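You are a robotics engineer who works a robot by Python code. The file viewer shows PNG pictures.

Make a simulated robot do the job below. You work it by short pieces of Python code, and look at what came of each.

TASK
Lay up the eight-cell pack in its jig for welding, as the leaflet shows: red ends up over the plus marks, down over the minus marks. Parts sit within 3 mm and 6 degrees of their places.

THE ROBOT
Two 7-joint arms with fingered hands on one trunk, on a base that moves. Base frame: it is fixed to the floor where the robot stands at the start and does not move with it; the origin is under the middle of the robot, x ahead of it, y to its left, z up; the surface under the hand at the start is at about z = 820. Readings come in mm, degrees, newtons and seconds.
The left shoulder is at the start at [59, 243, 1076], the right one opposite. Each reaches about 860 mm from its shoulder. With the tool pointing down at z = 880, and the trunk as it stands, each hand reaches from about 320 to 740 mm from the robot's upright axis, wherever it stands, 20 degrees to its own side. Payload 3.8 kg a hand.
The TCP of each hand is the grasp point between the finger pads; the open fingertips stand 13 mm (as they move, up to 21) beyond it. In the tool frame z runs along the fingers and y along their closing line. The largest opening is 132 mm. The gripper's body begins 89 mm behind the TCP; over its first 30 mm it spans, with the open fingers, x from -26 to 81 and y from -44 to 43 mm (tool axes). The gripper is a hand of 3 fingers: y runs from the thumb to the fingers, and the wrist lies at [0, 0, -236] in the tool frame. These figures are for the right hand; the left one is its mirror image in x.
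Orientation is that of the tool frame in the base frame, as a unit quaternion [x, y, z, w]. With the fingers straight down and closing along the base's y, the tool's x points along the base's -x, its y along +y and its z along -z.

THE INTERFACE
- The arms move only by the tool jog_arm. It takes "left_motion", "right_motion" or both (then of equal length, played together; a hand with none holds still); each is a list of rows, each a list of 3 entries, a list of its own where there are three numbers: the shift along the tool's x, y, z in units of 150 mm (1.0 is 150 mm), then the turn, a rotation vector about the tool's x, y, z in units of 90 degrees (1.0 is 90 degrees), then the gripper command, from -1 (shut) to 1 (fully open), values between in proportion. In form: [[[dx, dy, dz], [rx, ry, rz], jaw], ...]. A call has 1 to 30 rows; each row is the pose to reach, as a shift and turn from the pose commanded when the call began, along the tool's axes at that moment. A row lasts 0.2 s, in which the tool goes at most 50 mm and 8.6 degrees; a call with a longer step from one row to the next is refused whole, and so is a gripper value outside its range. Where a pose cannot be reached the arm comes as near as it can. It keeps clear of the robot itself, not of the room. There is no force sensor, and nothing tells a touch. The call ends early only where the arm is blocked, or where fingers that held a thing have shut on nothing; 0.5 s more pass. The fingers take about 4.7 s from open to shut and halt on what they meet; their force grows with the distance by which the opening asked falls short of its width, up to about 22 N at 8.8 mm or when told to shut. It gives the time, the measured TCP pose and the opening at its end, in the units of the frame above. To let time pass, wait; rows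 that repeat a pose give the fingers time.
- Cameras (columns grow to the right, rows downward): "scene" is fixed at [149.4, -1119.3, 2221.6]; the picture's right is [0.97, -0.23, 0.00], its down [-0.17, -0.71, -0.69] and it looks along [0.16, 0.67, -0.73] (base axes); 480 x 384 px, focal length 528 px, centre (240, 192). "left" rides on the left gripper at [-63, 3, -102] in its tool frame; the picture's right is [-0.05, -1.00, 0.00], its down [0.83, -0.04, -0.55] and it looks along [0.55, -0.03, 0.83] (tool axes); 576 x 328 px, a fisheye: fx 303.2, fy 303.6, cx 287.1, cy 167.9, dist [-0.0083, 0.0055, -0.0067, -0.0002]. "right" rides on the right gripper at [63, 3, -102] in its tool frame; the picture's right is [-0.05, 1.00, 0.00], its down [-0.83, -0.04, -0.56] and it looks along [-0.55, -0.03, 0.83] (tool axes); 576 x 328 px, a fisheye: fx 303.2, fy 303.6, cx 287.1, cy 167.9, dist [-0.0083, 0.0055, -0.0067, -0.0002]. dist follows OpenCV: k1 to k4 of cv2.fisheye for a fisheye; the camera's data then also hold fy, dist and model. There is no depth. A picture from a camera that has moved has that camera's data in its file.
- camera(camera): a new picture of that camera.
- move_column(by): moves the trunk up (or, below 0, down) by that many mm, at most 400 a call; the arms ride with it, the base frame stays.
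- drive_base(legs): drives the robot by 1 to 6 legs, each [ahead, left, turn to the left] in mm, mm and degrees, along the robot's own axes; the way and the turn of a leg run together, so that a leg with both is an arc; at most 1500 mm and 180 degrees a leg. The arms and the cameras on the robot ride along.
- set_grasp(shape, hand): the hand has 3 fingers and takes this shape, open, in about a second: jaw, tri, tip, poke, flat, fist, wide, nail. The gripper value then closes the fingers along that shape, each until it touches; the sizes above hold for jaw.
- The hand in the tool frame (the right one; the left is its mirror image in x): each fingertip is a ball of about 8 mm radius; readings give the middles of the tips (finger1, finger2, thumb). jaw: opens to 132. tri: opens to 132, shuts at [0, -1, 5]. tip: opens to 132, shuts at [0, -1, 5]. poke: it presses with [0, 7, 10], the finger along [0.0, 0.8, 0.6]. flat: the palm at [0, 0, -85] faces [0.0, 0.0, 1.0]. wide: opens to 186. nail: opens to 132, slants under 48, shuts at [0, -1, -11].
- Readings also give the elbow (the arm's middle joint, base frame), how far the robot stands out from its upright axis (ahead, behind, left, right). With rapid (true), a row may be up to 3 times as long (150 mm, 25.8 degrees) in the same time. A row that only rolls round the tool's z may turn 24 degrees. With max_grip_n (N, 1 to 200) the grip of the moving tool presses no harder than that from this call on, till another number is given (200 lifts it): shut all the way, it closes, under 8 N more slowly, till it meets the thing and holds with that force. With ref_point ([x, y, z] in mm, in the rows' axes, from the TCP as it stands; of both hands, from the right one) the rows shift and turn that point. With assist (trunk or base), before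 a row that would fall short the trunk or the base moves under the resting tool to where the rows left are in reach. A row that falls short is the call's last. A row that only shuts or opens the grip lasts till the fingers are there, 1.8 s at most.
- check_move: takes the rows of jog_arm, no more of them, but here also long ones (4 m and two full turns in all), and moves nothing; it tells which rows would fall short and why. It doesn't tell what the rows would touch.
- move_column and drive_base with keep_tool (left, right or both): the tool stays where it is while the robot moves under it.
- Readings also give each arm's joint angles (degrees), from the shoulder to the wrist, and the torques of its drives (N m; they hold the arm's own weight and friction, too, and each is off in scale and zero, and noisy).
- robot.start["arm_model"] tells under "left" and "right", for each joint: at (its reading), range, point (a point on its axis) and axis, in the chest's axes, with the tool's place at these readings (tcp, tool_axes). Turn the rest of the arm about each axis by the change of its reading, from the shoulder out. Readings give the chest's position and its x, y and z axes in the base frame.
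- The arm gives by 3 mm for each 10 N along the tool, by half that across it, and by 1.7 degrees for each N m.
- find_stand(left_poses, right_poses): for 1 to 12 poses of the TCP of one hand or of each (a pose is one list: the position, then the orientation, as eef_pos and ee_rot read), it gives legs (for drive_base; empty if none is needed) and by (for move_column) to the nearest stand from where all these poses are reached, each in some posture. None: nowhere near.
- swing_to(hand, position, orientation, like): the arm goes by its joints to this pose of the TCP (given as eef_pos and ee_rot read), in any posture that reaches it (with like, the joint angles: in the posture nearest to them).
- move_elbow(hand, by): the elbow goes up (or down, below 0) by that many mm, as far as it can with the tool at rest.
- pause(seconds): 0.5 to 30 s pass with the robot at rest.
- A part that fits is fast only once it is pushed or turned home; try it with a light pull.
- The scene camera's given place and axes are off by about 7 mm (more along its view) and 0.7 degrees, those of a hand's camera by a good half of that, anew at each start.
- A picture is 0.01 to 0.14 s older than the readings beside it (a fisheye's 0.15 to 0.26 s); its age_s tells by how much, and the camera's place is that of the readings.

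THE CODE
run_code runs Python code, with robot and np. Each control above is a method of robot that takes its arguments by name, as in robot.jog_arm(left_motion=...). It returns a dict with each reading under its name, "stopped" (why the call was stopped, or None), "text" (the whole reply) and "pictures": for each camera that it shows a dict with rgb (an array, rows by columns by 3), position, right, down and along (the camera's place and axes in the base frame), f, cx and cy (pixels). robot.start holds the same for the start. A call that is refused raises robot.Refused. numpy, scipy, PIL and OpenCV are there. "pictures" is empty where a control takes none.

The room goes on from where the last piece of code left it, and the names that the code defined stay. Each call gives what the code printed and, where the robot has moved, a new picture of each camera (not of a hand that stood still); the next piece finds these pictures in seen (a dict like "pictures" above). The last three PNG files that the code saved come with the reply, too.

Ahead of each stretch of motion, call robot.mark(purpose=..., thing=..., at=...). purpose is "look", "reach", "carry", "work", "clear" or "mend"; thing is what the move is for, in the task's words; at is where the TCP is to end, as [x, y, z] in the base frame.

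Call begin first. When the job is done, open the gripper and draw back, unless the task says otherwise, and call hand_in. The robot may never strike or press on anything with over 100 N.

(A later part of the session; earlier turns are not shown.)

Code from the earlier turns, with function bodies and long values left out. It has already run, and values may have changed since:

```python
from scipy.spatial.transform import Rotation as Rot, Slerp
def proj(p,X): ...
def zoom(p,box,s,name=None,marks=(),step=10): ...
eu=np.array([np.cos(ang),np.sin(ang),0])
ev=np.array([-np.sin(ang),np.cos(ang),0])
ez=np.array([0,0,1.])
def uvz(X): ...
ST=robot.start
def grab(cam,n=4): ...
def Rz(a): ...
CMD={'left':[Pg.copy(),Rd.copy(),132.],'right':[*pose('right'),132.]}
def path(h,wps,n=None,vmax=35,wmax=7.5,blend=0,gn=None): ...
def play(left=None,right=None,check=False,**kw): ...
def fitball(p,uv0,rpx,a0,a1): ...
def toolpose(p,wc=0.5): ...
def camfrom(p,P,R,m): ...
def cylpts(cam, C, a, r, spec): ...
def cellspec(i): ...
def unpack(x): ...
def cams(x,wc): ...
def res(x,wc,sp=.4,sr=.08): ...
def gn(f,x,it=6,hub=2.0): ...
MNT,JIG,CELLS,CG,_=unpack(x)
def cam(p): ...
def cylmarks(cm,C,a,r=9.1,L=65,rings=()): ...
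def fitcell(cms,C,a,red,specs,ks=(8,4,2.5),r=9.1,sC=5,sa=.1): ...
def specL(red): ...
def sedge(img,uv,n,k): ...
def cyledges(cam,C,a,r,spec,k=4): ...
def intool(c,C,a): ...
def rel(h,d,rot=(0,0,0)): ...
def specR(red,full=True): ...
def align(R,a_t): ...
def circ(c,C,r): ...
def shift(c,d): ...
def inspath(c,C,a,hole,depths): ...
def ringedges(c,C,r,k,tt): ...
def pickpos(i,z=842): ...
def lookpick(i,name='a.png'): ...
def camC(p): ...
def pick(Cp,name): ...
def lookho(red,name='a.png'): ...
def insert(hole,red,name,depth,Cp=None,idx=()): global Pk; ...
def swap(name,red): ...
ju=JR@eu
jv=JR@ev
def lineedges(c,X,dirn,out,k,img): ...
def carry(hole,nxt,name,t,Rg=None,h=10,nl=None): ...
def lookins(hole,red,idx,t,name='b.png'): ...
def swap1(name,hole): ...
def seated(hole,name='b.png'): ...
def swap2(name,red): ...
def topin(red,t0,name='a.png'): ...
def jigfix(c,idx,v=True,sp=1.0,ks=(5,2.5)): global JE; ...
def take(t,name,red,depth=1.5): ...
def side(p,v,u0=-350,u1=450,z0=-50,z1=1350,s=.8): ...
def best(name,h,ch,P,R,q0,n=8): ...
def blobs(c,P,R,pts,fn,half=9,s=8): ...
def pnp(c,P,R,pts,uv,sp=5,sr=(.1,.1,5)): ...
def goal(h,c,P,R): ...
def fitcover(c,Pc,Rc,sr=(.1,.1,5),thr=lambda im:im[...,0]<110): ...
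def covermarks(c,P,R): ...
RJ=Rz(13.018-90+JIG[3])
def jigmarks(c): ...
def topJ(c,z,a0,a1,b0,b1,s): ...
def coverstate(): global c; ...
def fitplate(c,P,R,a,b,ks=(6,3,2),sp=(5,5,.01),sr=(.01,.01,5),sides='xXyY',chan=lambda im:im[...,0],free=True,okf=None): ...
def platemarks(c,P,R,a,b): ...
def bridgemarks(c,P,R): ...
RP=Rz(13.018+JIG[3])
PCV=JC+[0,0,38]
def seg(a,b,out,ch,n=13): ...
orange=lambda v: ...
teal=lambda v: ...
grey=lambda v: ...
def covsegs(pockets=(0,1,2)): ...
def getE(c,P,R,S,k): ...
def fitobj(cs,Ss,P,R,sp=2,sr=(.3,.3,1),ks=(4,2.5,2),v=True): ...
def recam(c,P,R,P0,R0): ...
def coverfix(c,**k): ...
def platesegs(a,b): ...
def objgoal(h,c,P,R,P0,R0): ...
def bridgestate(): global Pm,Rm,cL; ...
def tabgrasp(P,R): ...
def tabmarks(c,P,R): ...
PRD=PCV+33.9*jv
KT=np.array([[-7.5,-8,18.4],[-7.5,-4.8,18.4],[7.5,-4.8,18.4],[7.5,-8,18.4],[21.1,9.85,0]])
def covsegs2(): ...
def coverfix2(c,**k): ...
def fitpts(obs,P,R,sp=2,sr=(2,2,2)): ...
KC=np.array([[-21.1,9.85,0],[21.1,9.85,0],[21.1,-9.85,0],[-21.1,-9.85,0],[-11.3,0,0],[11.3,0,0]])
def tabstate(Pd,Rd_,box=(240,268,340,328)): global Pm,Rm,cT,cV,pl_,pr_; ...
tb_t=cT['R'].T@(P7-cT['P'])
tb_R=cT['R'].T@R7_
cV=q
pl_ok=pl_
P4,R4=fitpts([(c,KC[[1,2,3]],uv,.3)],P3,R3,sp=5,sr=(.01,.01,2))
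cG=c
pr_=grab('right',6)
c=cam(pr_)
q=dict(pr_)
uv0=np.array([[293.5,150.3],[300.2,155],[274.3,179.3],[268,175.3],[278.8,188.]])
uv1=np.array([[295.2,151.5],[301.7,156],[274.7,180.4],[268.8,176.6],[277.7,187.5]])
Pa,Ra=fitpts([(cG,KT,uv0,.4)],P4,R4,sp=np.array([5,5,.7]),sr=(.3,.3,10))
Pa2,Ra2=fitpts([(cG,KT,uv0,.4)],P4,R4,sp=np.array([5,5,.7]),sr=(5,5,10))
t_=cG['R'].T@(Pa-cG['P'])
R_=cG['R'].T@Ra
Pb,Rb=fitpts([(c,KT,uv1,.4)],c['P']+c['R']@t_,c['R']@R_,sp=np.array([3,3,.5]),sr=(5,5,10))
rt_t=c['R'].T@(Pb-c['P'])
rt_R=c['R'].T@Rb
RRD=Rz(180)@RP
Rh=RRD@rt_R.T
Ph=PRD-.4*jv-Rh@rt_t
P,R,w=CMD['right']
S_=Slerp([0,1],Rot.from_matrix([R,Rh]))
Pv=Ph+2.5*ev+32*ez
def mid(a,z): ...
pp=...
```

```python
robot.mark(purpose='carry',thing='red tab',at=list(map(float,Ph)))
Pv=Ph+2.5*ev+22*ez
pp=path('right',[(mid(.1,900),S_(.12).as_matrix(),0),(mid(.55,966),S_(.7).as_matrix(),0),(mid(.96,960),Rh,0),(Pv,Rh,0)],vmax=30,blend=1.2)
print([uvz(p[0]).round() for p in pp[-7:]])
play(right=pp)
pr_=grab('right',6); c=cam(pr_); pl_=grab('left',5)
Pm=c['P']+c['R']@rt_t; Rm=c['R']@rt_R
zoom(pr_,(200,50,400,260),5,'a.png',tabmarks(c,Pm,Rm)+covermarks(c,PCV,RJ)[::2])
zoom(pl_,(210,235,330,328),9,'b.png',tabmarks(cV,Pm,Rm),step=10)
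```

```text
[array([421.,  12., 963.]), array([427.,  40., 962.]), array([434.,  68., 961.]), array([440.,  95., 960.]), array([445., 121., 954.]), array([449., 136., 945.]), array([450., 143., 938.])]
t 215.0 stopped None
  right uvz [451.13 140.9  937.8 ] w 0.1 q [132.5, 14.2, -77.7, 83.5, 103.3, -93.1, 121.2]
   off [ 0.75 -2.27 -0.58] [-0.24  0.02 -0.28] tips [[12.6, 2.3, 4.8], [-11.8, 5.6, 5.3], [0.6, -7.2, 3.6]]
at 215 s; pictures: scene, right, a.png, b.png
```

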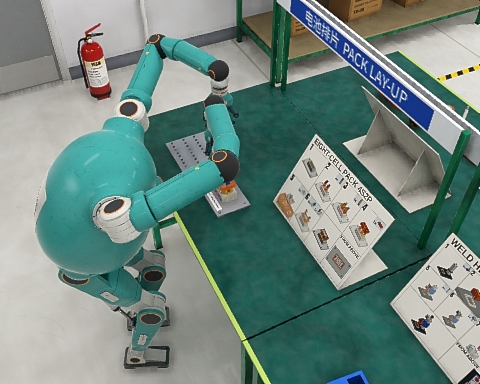

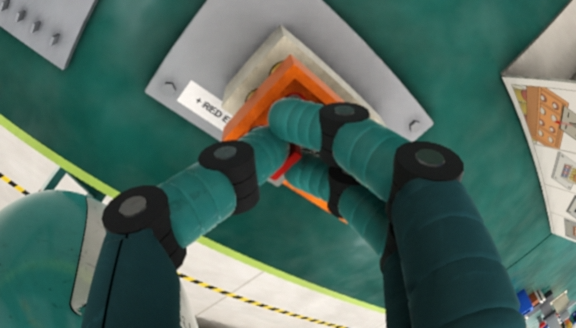

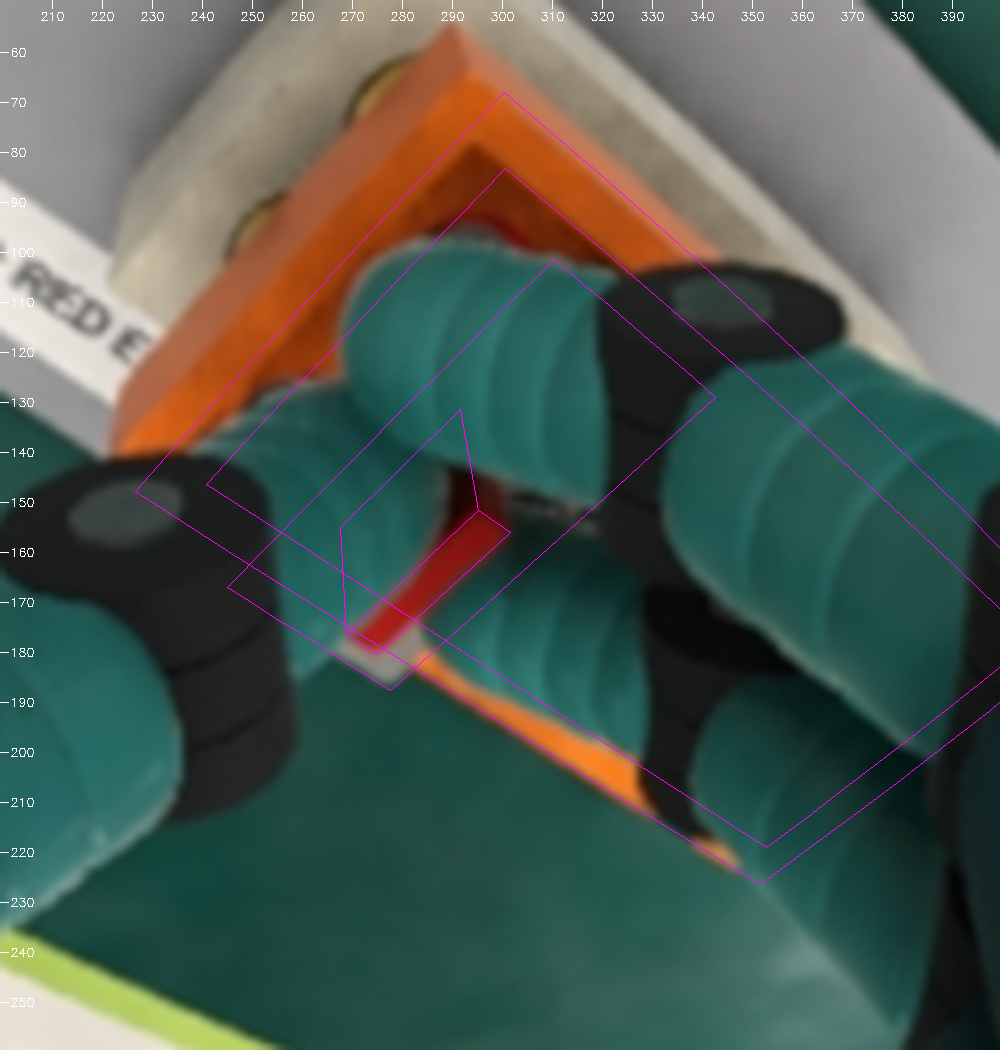

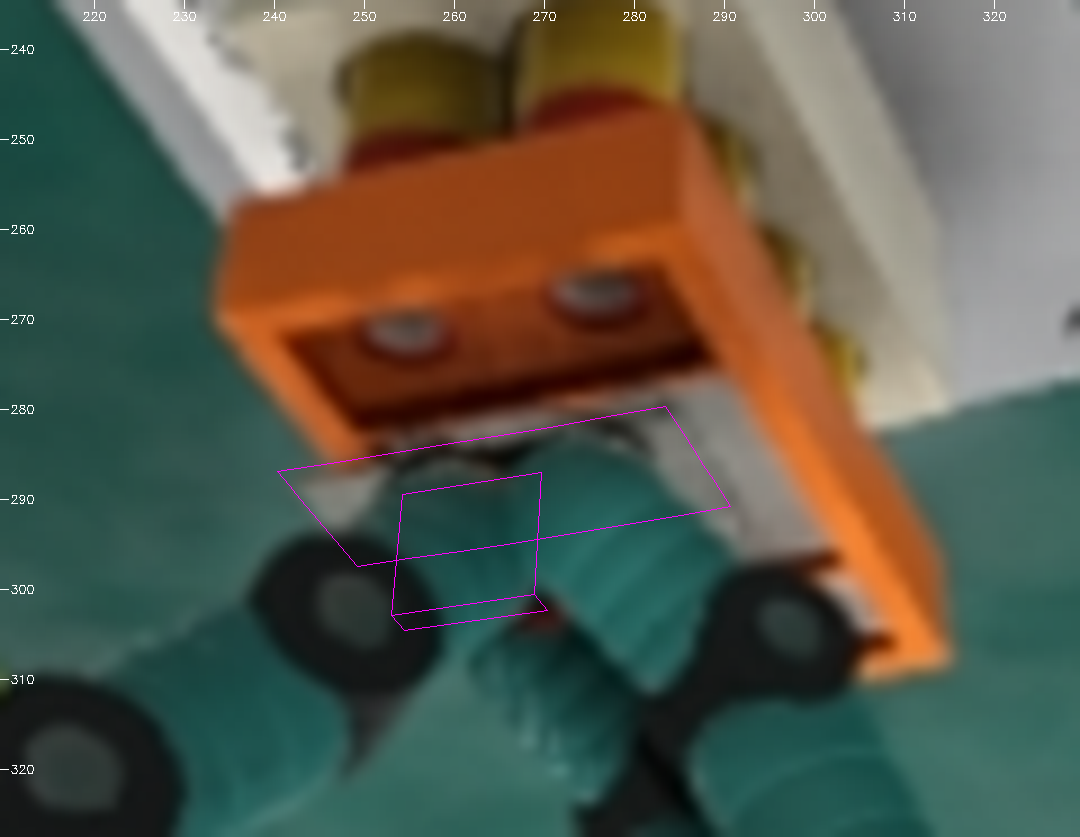

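```python
Kc=np.array([[27,49.3,4.5],[21.8,43.9,4.5],[26.8,49.2,-10.6],[-27,49.3,4.5]])
Pq,Rq=fitpts([(c,Kc,np.array([[294,64],[294.3,79],[290,54],[221.3,143.5]]),1)],PCV,RP,sp=3,sr=(.3,.3,.6))
q=recam(c,Pq,Rq,PCV,RP)
cT=coverfix2(q,sp=2,sr=(.3,.3,.6))
print(uvz(cT['P']-c['P']),uvz(Rot.from_matrix(cT['R']@c['R'].T).as_rotvec(degrees=True)))
Pm=cT['P']+cT['R']@rt_t; Rm=cT['R']@rt_R
print('by hand',uvz(Pm-PRD),uvz(Rot.from_matrix(Rm@RRD.T).as_rotvec(degrees=True)))
zoom(pr_,(200,45,400,260),5,'a.png',tabmarks(cT,Pm,Rm)+covermarks(cT,PCV,RJ))
q=dict(pl_); q['rgb']=np.clip((pl_['rgb']/255.)**.8*320,0,255).astype(np.uint8)
zoom(q,(228,255,305,315),14,'b.png',[proj(cV,Pm+k@Rm.T) for k in KC]+[proj(cV,Pm+k@Rm.T) for k in KT[:4]],step=5)
q=dict(pr_); q['rgb']=np.clip((pr_['rgb']/255.)**.7*290,0,255).astype(np.uint8)
zoom(q,(250,130,330,200),14,'c.png',[proj(cT,Pm+k@Rm.T) for k in KT],step=5)
```

```text
pts res [-0.4 -0.5  0.3  0.1  0.3  0.5 -0.1  0.1] sd [0.52 0.52 1.36 0.3  0.29 0.44]
  fit d [0.39 1.3  1.96] [-0.02  0.73 -0.31] n [[5, 0, 4, 0, 5, 12, 0, 7, 8, 0, 0, 18]] res 0.20 sd [0.14 0.18 0.48 0.23 0.23 0.16]
[ 0.04 -3.89 -0.73] [-0.74 -0.01  0.23]
by hand [ 1.19 -5.63 21.28] [-0.93 -0.01 -0.03]
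at 215 s; pictures: a.png, b.png, c.png
```

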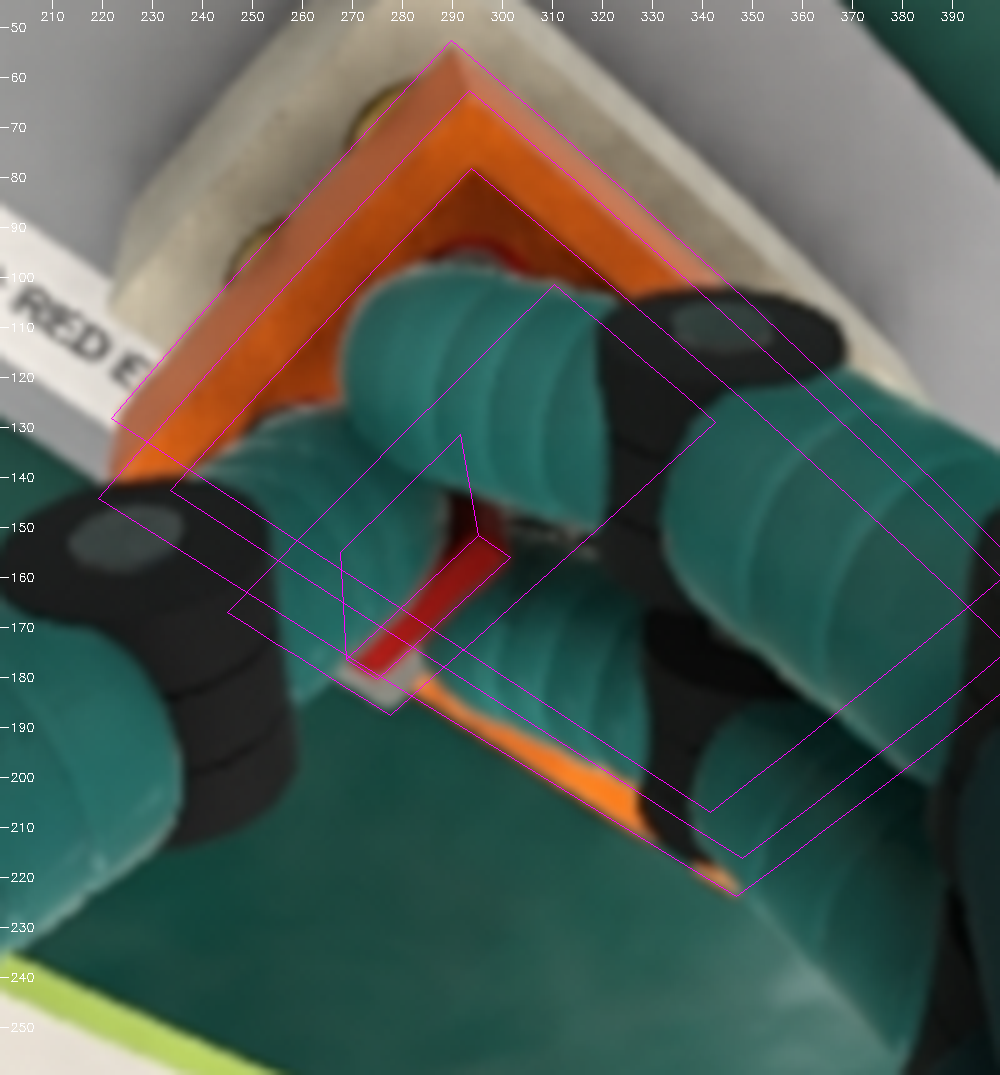

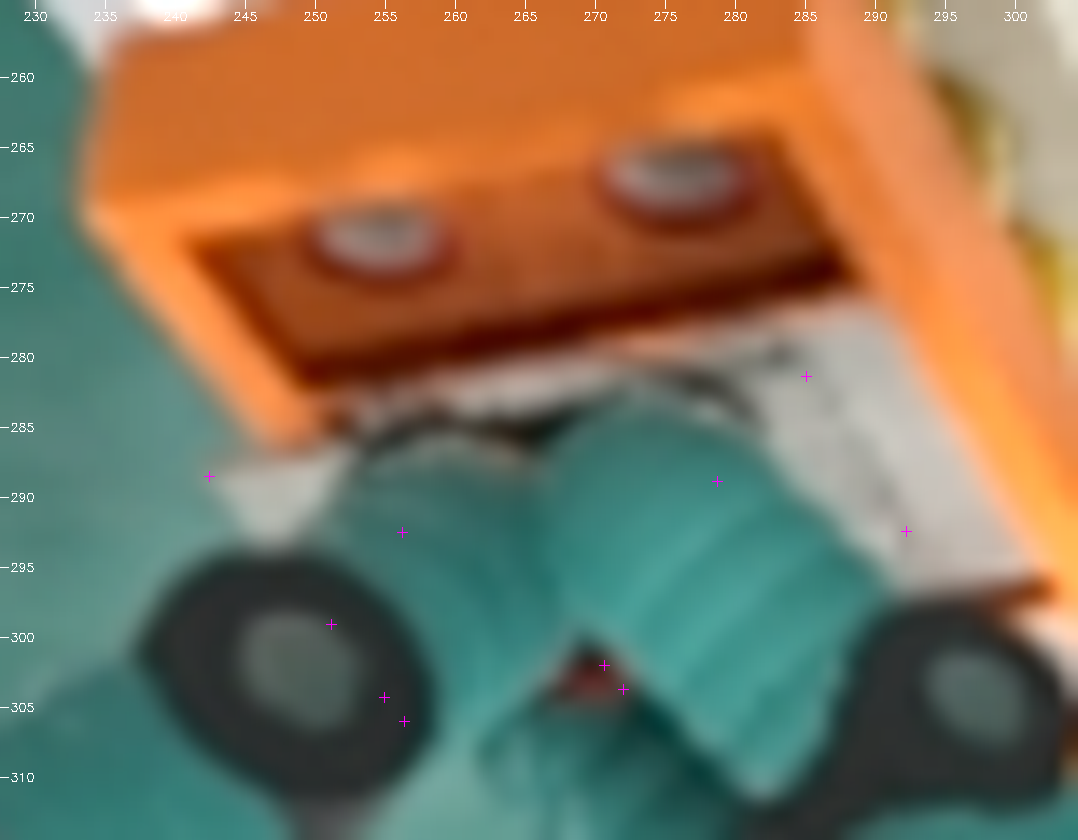

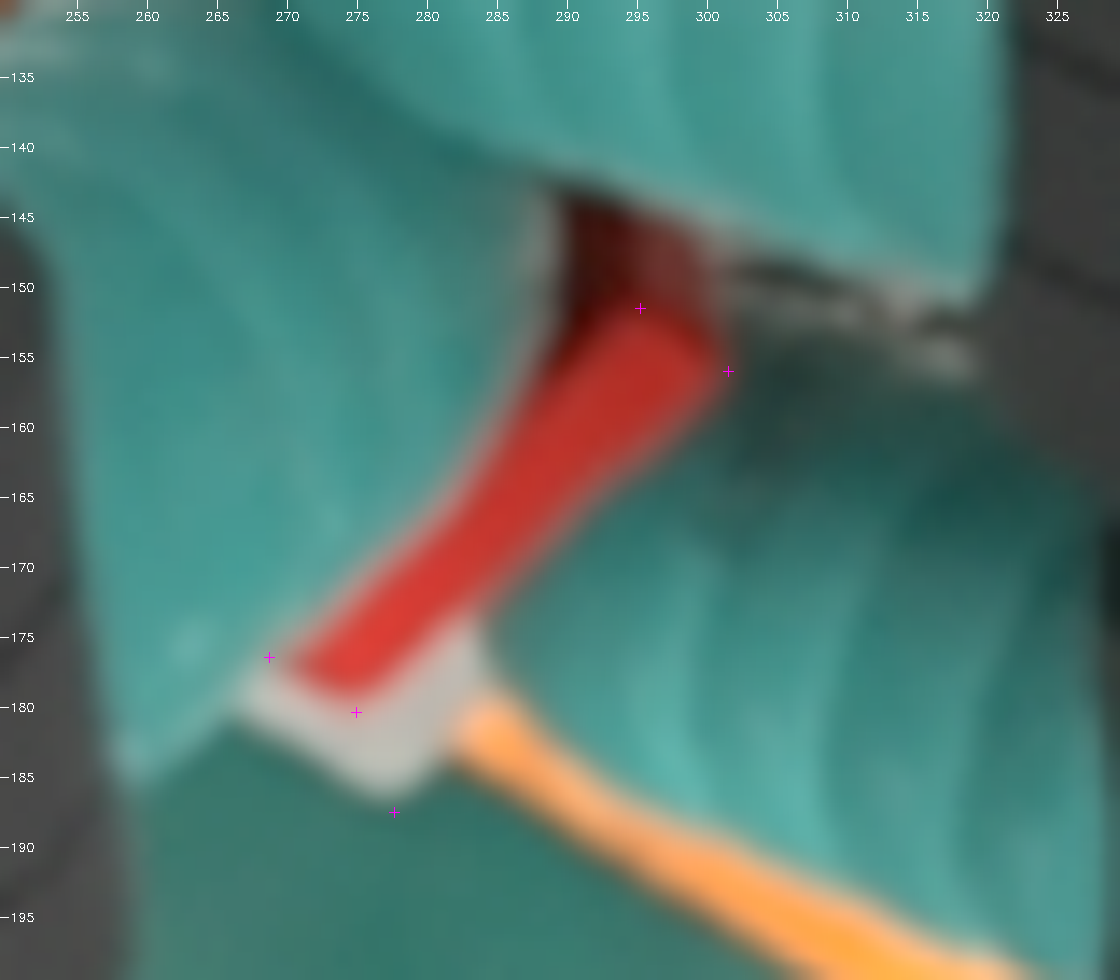

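```python
oT=cT['P']-CMD['right'][0]; oTR=cT['R']@CMD['right'][1].T
g=objgoal('right',cT,Pm,Rm,PRD-.6*jv+.2*ju+7.3*ez,RRD)
print(uvz(g[0]-CMD['right'][0]))
P,R,w=CMD['right']
play(right=path('right',[(g[0]+6*ez,g[1],0),(g[0],g[1],0)],vmax=6,blend=.4))
def redstate(box=(228,252,305,305)):
    global cT,Pm,Rm,pr_,pl_
    pr_=grab('right',6);pl_=grab('left',6)
    cT=coverfix2(camfrom(pr_,CMD['right'][0]+oT,oTR@CMD['right'][1],MNT['right']),sp=1.2,sr=(.2,.2,.4))
    Pm=cT['P']+cT['R']@rt_t; Rm=cT['R']@rt_R
    print('by hand',uvz(Pm-PRD),uvz(Rot.from_matrix(Rm@RRD.T).as_rotvec(degrees=True)))
    zoom(pr_,(215,55,375,225),6,'a.png',tabmarks(cT,Pm,Rm)+covermarks(cT,PCV,RJ)[::2])
    q=dict(pl_); q['rgb']=np.clip((pl_['rgb']/255.)**.8*320,0,255).astype(np.uint8)
    zoom(q,box,14,'b.png',[proj(cV,Pm+k@Rm.T) for k in KC[:4]],step=5)
    q=dict(pr_); q['rgb']=np.clip((pr_['rgb']/255.)**.8*280,0,255).astype(np.uint8)
    zoom(q,(250,140,320,205),14,'c.png',[proj(cT,Pm+k@Rm.T) for k in KT],step=5)
    print('torques',ST['right_joint torques'])
redstate()
```

```text
[ -1.     4.76 -13.82]
t 216.2 stopped None
  right uvz [451.18 145.1  925.6 ] w 0.1 q [131.1, 13.9, -78.0, 84.3, 102.1, -91.3, 121.8]
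   off [ 1.8  -2.83  1.04] [ 0.09 -0.21 -0.2 ] tips [[12.6, 2.3, 4.8], [-11.7, 5.5, 4.8], [-0.1, -7.6, 3.5]]
  fit d [-1.82  0.15 -0.84] [ 0.07 -0.13 -0.46] n [[2, 0, 0, 0, 17, 0, 14, 0, 4, 0, 0, 0]] res 0.19 sd [0.33 1.18 0.36 0.19 0.19 0.19]
by hand [ 1.76 -0.75  8.21] [0.13 0.07 0.46]
torques [13.46, 5.35, 6.57, -1.04, 0.05, -0.01, 0.26]
at 216 s; pictures: scene, right, a.png, b.png, c.png
```

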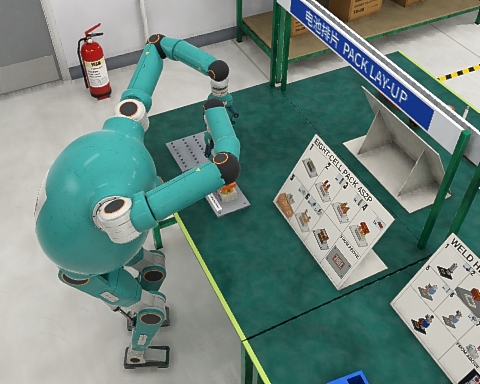

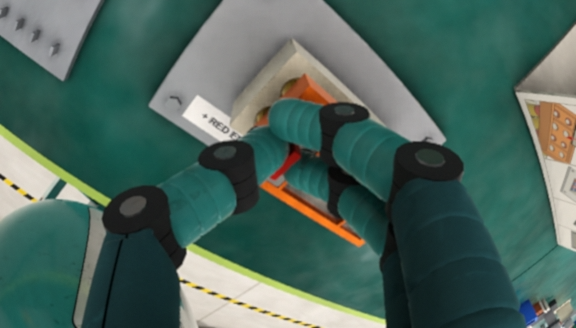

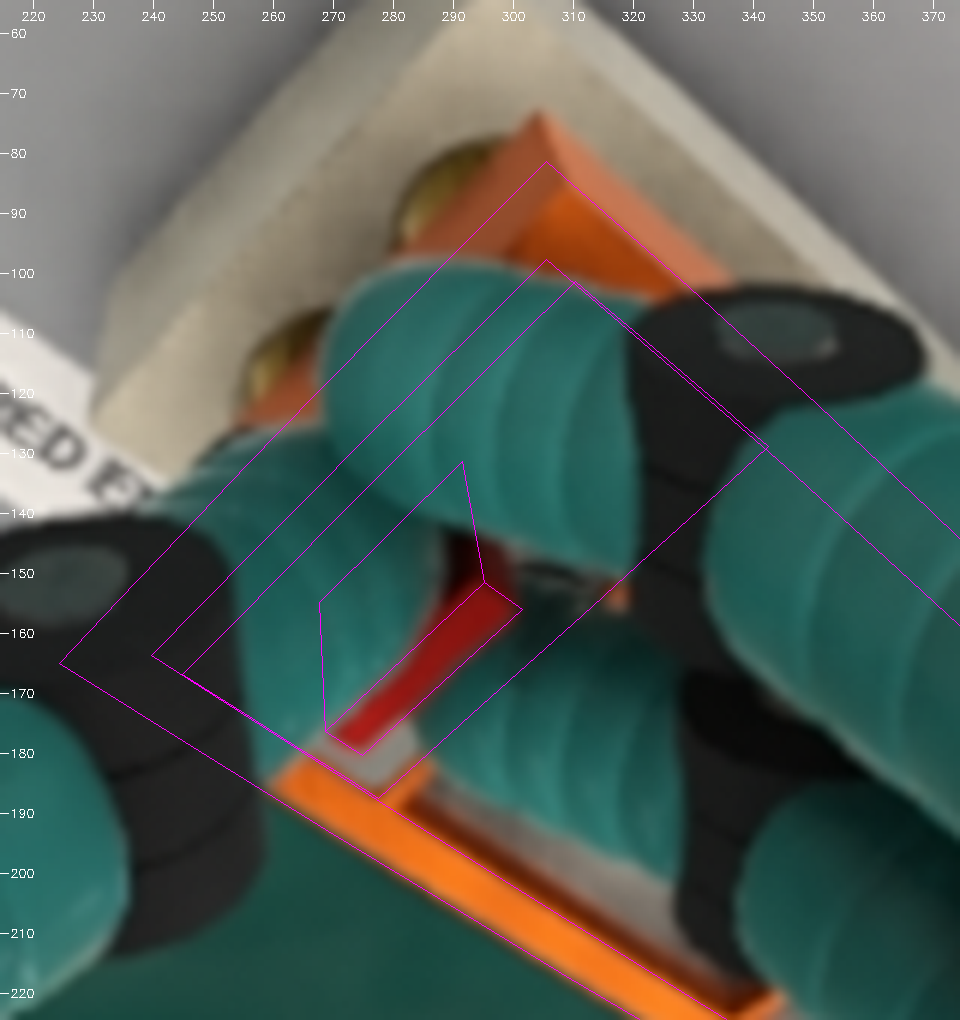

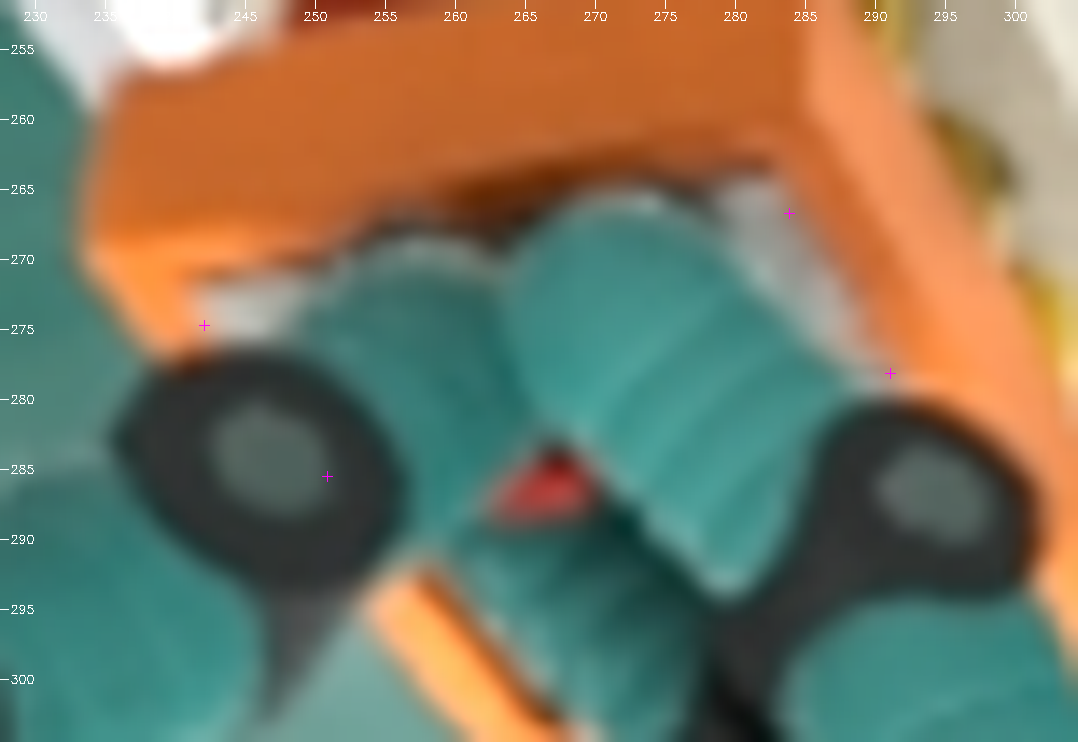

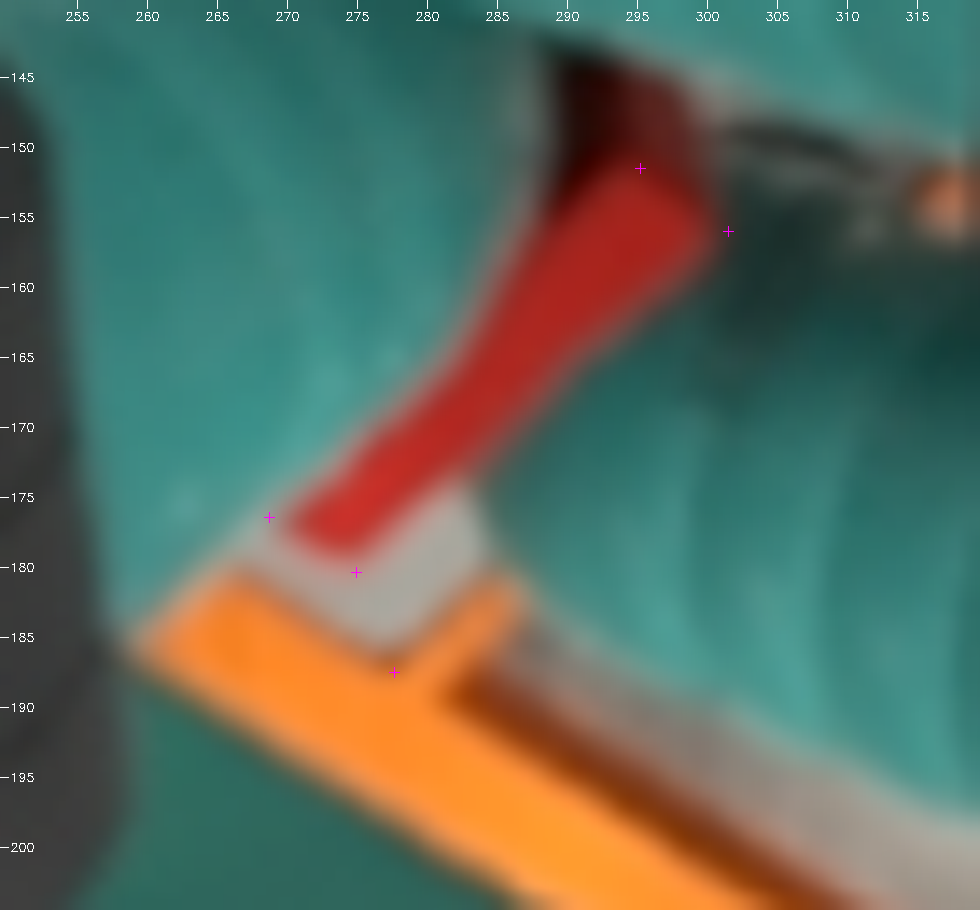

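```python
c0=camfrom(pr_,CMD['right'][0]+oT,oTR@CMD['right'][1],MNT['right'])
Kc=np.array([[27,49.3,4.5],[26.8,49.2,-10.6],[-21.8,21.8,4.5]])
Pq,Rq=fitpts([(c0,Kc,np.array([[309,85.3],[304.6,72.5],[280,189]]),.5)],PCV,RP,sp=3,sr=(.2,.2,.5))
cT=coverfix2(recam(c0,Pq,Rq,PCV,RP),sp=1,sr=(.2,.2,.4))
print(uvz(cT['P']-c0['P']))
Pm=cT['P']+cT['R']@rt_t; Rm=cT['R']@rt_R
print('by hand',uvz(Pm-PRD),uvz(Rot.from_matrix(Rm@RRD.T).as_rotvec(degrees=True)))
print('pred left',[proj(cV,Pm+k@Rm.T).round(1) for k in KC[:4]])
pk=np.array([[21.8,23.3,4.5],[-21.8,23.3,4.5],[-21.8,43.9,4.5],[21.8,43.9,4.5]])
print('pocket left',proj(cV,PCV+pk@RP.T).round(1)); print('pocket right',proj(cT,PCV+pk@RP.T).round(1))
uv2=np.array([[295,151.3],[301.2,155.8],[274.5,180],[268.8,176.5],[277,186.8]])
Pq,Rq=fitpts([(cT,KT,uv2,.4),(cV,KC[[2,3]],np.array([[240.2,272.2],[283.3,264.2]]),.4)],Pm,Rm,sp=2,sr=(1,1,1))
print(uvz(Pq-PRD),uvz(Rot.from_matrix(Rq@RRD.T).as_rotvec(degrees=True)))
for k in KC[:4]: print(k, (RP.T@(Pq+Rq@k-PCV)).round(1))
zoom(pr_,(215,55,385,255),5,'a.png',tabmarks(cT,Pq,Rq)+covermarks(cT,PCV,RJ))
zoom(pl_ok,(228,252,305,305),14,'b.png',list(proj(cV,PCV+pk@RP.T)),step=5)
zoom(pl_,(228,252,305,305),14,'c.png',list(proj(cV,PCV+pk@RP.T)),step=5)
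```

```text
pts res [ 0.6 -0.8 -0.6  0.7 -0.1  0.2] sd [0.28 0.36 0.69 0.2  0.2  0.26]
  fit d [-0.31  0.26  0.15] [ 0.01 -0.1  -0.54] n [[1, 0, 0, 0, 16, 1, 15, 0, 4, 0, 0, 1]] res 0.15 sd [0.19 0.21 0.35 0.19 0.19 0.19]
[1.47 2.03 0.89]
by hand [1.73 1.41 8.18] [0.09 0.07 0.49]
pred left [array([290.4, 276.9]), array([249.9, 284.4]), array([241.1, 273.5]), array([283. , 265.4])]
pocket left [[290.1 275.4]
 [248.8 282.8]
 [239.8 271.4]
 [282.7 263.3]]
pocket right [[342.3 129.5]
 [276.9 187.5]
 [244.  166.4]
 [310.  101.4]]
  pts res [-0.1  0.4 -0.3  0.3  0.7 -0.3 -0.3 -1.3 -0.2 -0.   1.3  1.2 -1.9  1.1] sd [0.23 0.44 0.52 0.5  0.34 0.37]
[1.   0.97 6.75] [0.61 0.2  0.15]
[-21.1    9.85   0.  ] [22.1 25.1  6.6]
[21.1   9.85  0.  ] [-20.1  25.    6.7]
[21.1  -9.85  0.  ] [-20.1  44.7   6.9]
[-21.1   -9.85   0.  ] [22.1 44.8  6.8]
at 216 s; pictures: a.png, b.png, c.png
```

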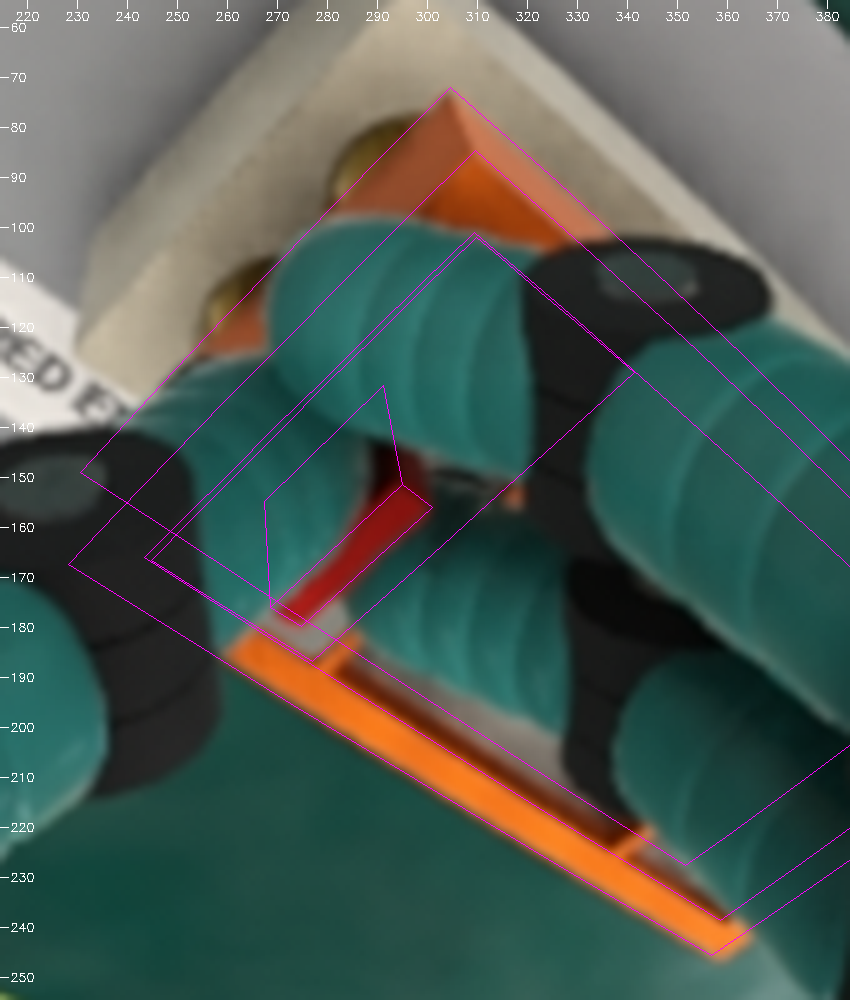

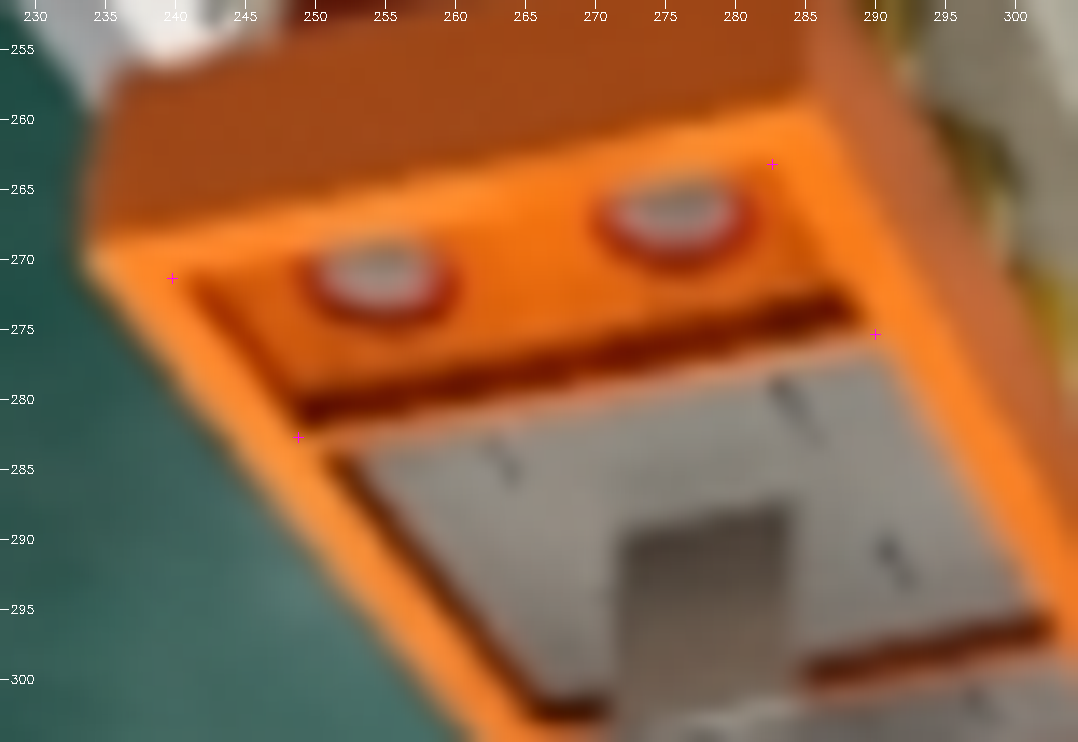

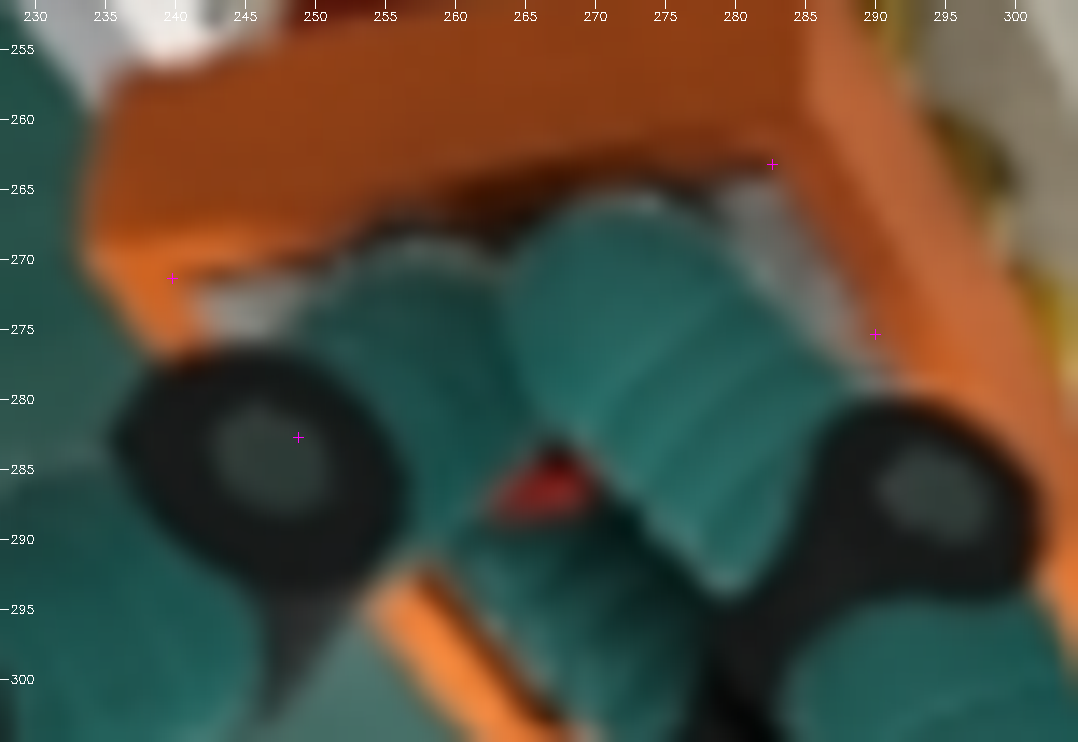

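```python
oT=cT['P']-CMD['right'][0]; oTR=cT['R']@CMD['right'][1].T; t0=np.array(ST['right_joint torques'])
P,R,w=CMD['right']
P1=P-1.0*ju-1.1*jv-1.7*ez
play(right=[[P-.7*ju-.8*jv-.6*ez,R,0],[P1,R,0]])
redstate(); print(np.array(ST['right_joint torques'])-t0)
```

```text
t 216.9 stopped None
  right uvz [451.25 142.72 923.  ] w 0.1 q [131.0, 14.0, -78.1, 84.6, 102.0, -91.2, 122.0]
   off [ 2.87 -4.11  0.14] [ 0.17 -0.08 -0.3 ] tips [[12.6, 2.3, 4.8], [-11.7, 5.5, 4.8], [0.3, -7.3, 3.8]]
  fit d [-0.63  0.21  0.42] [-0.04 -0.01  0.1 ] n [[0, 0, 0, 0, 16, 1, 16, 0, 4, 0, 0, 1]] res 0.11 sd [0.2  0.21 0.34 0.2  0.19 0.18]
by hand [1.41 0.1  6.07] [0.11 0.03 0.39]
torques [13.35, 5.15, 5.72, -0.58, 0.13, 0.09, 0.29]
[-0.11 -0.2  -0.85  0.46  0.08  0.1   0.03]
at 217 s; pictures: scene, a.png, b.png, c.png
```

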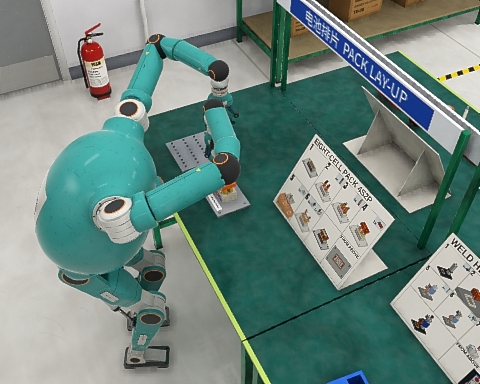

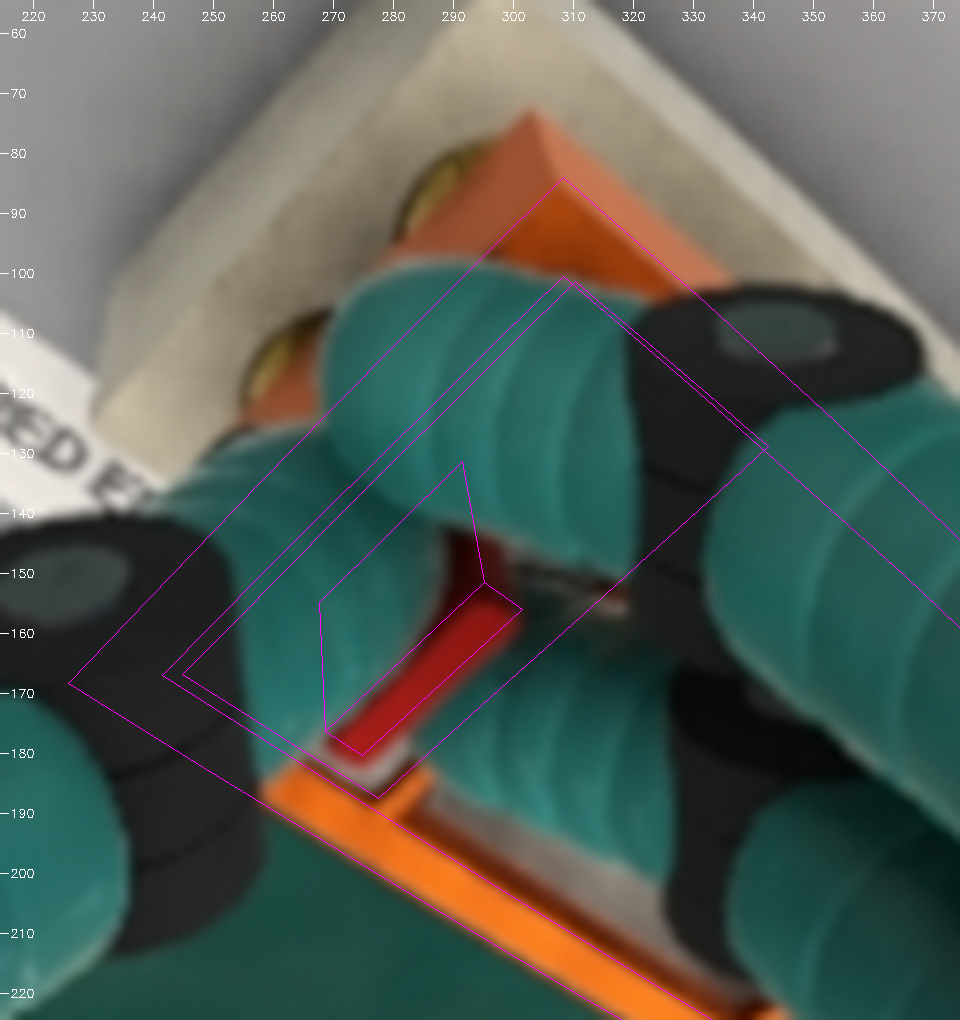

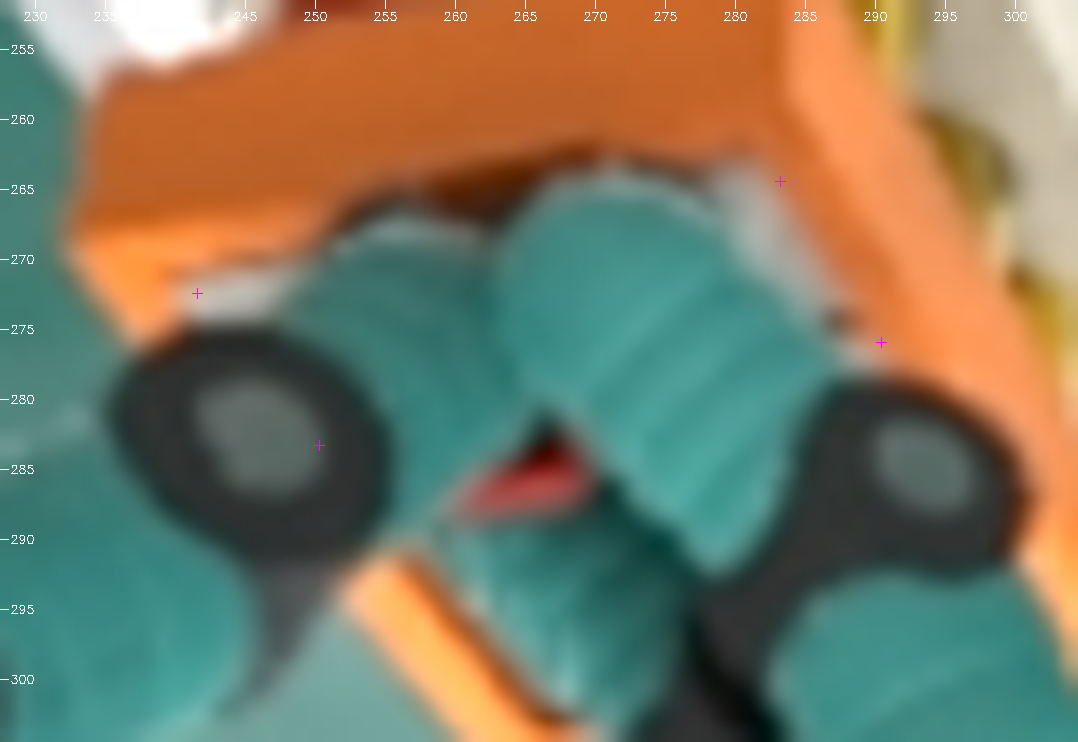

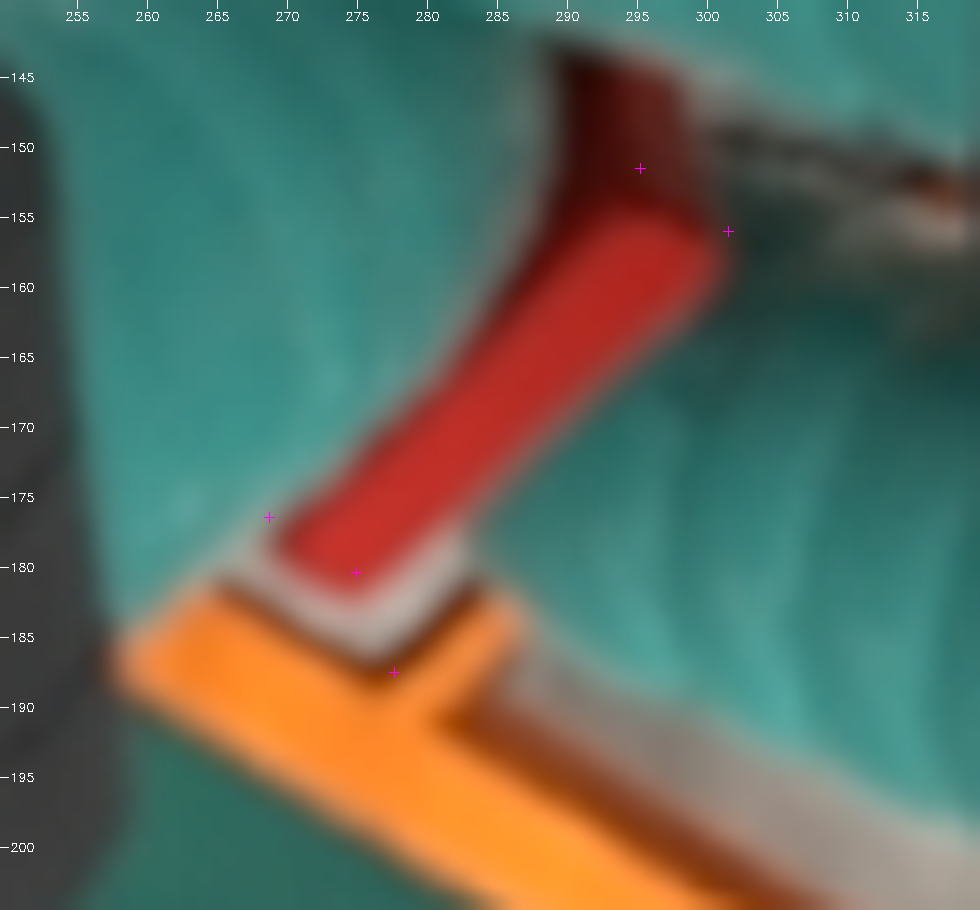

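```python
oT=cT['P']-CMD['right'][0]; oTR=cT['R']@CMD['right'][1].T
P,R,w=CMD['right']
P1=P-.8*ju-1.0*jv+.2*ez
play(right=[[P-.4*ju-.5*jv+.2*ez,R,0],[P1,R,0]])
redstate(); print(np.array(ST['right_joint torques'])-t0)
```

```text
t 217.5 stopped None
  right uvz [450.2  142.65 923.2 ] w 0.1 q [130.9, 14.2, -78.1, 85.0, 101.9, -91.1, 122.3]
   off [ 2.64 -3.18  0.14] [ 0.09 -0.22 -0.3 ] tips [[12.6, 2.3, 4.8], [-11.7, 5.5, 4.8], [0.3, -7.3, 3.8]]
  fit d [-0.7  -0.57  0.89] [-0.04  0.03  0.01] n [[0, 0, 0, 0, 17, 1, 16, 0, 4, 0, 0, 2]] res 0.19 sd [0.19 0.19 0.34 0.2  0.19 0.18]
by hand [ 1.31 -0.32  5.36] [ 0.07 -0.01  0.39]
torques [12.71, 4.53, 5.94, -0.06, 0.28, 0.06, 0.27]
[-0.75 -0.82 -0.63  0.98  0.23  0.07  0.01]
at 218 s; pictures: scene, a.png, b.png, c.png
```

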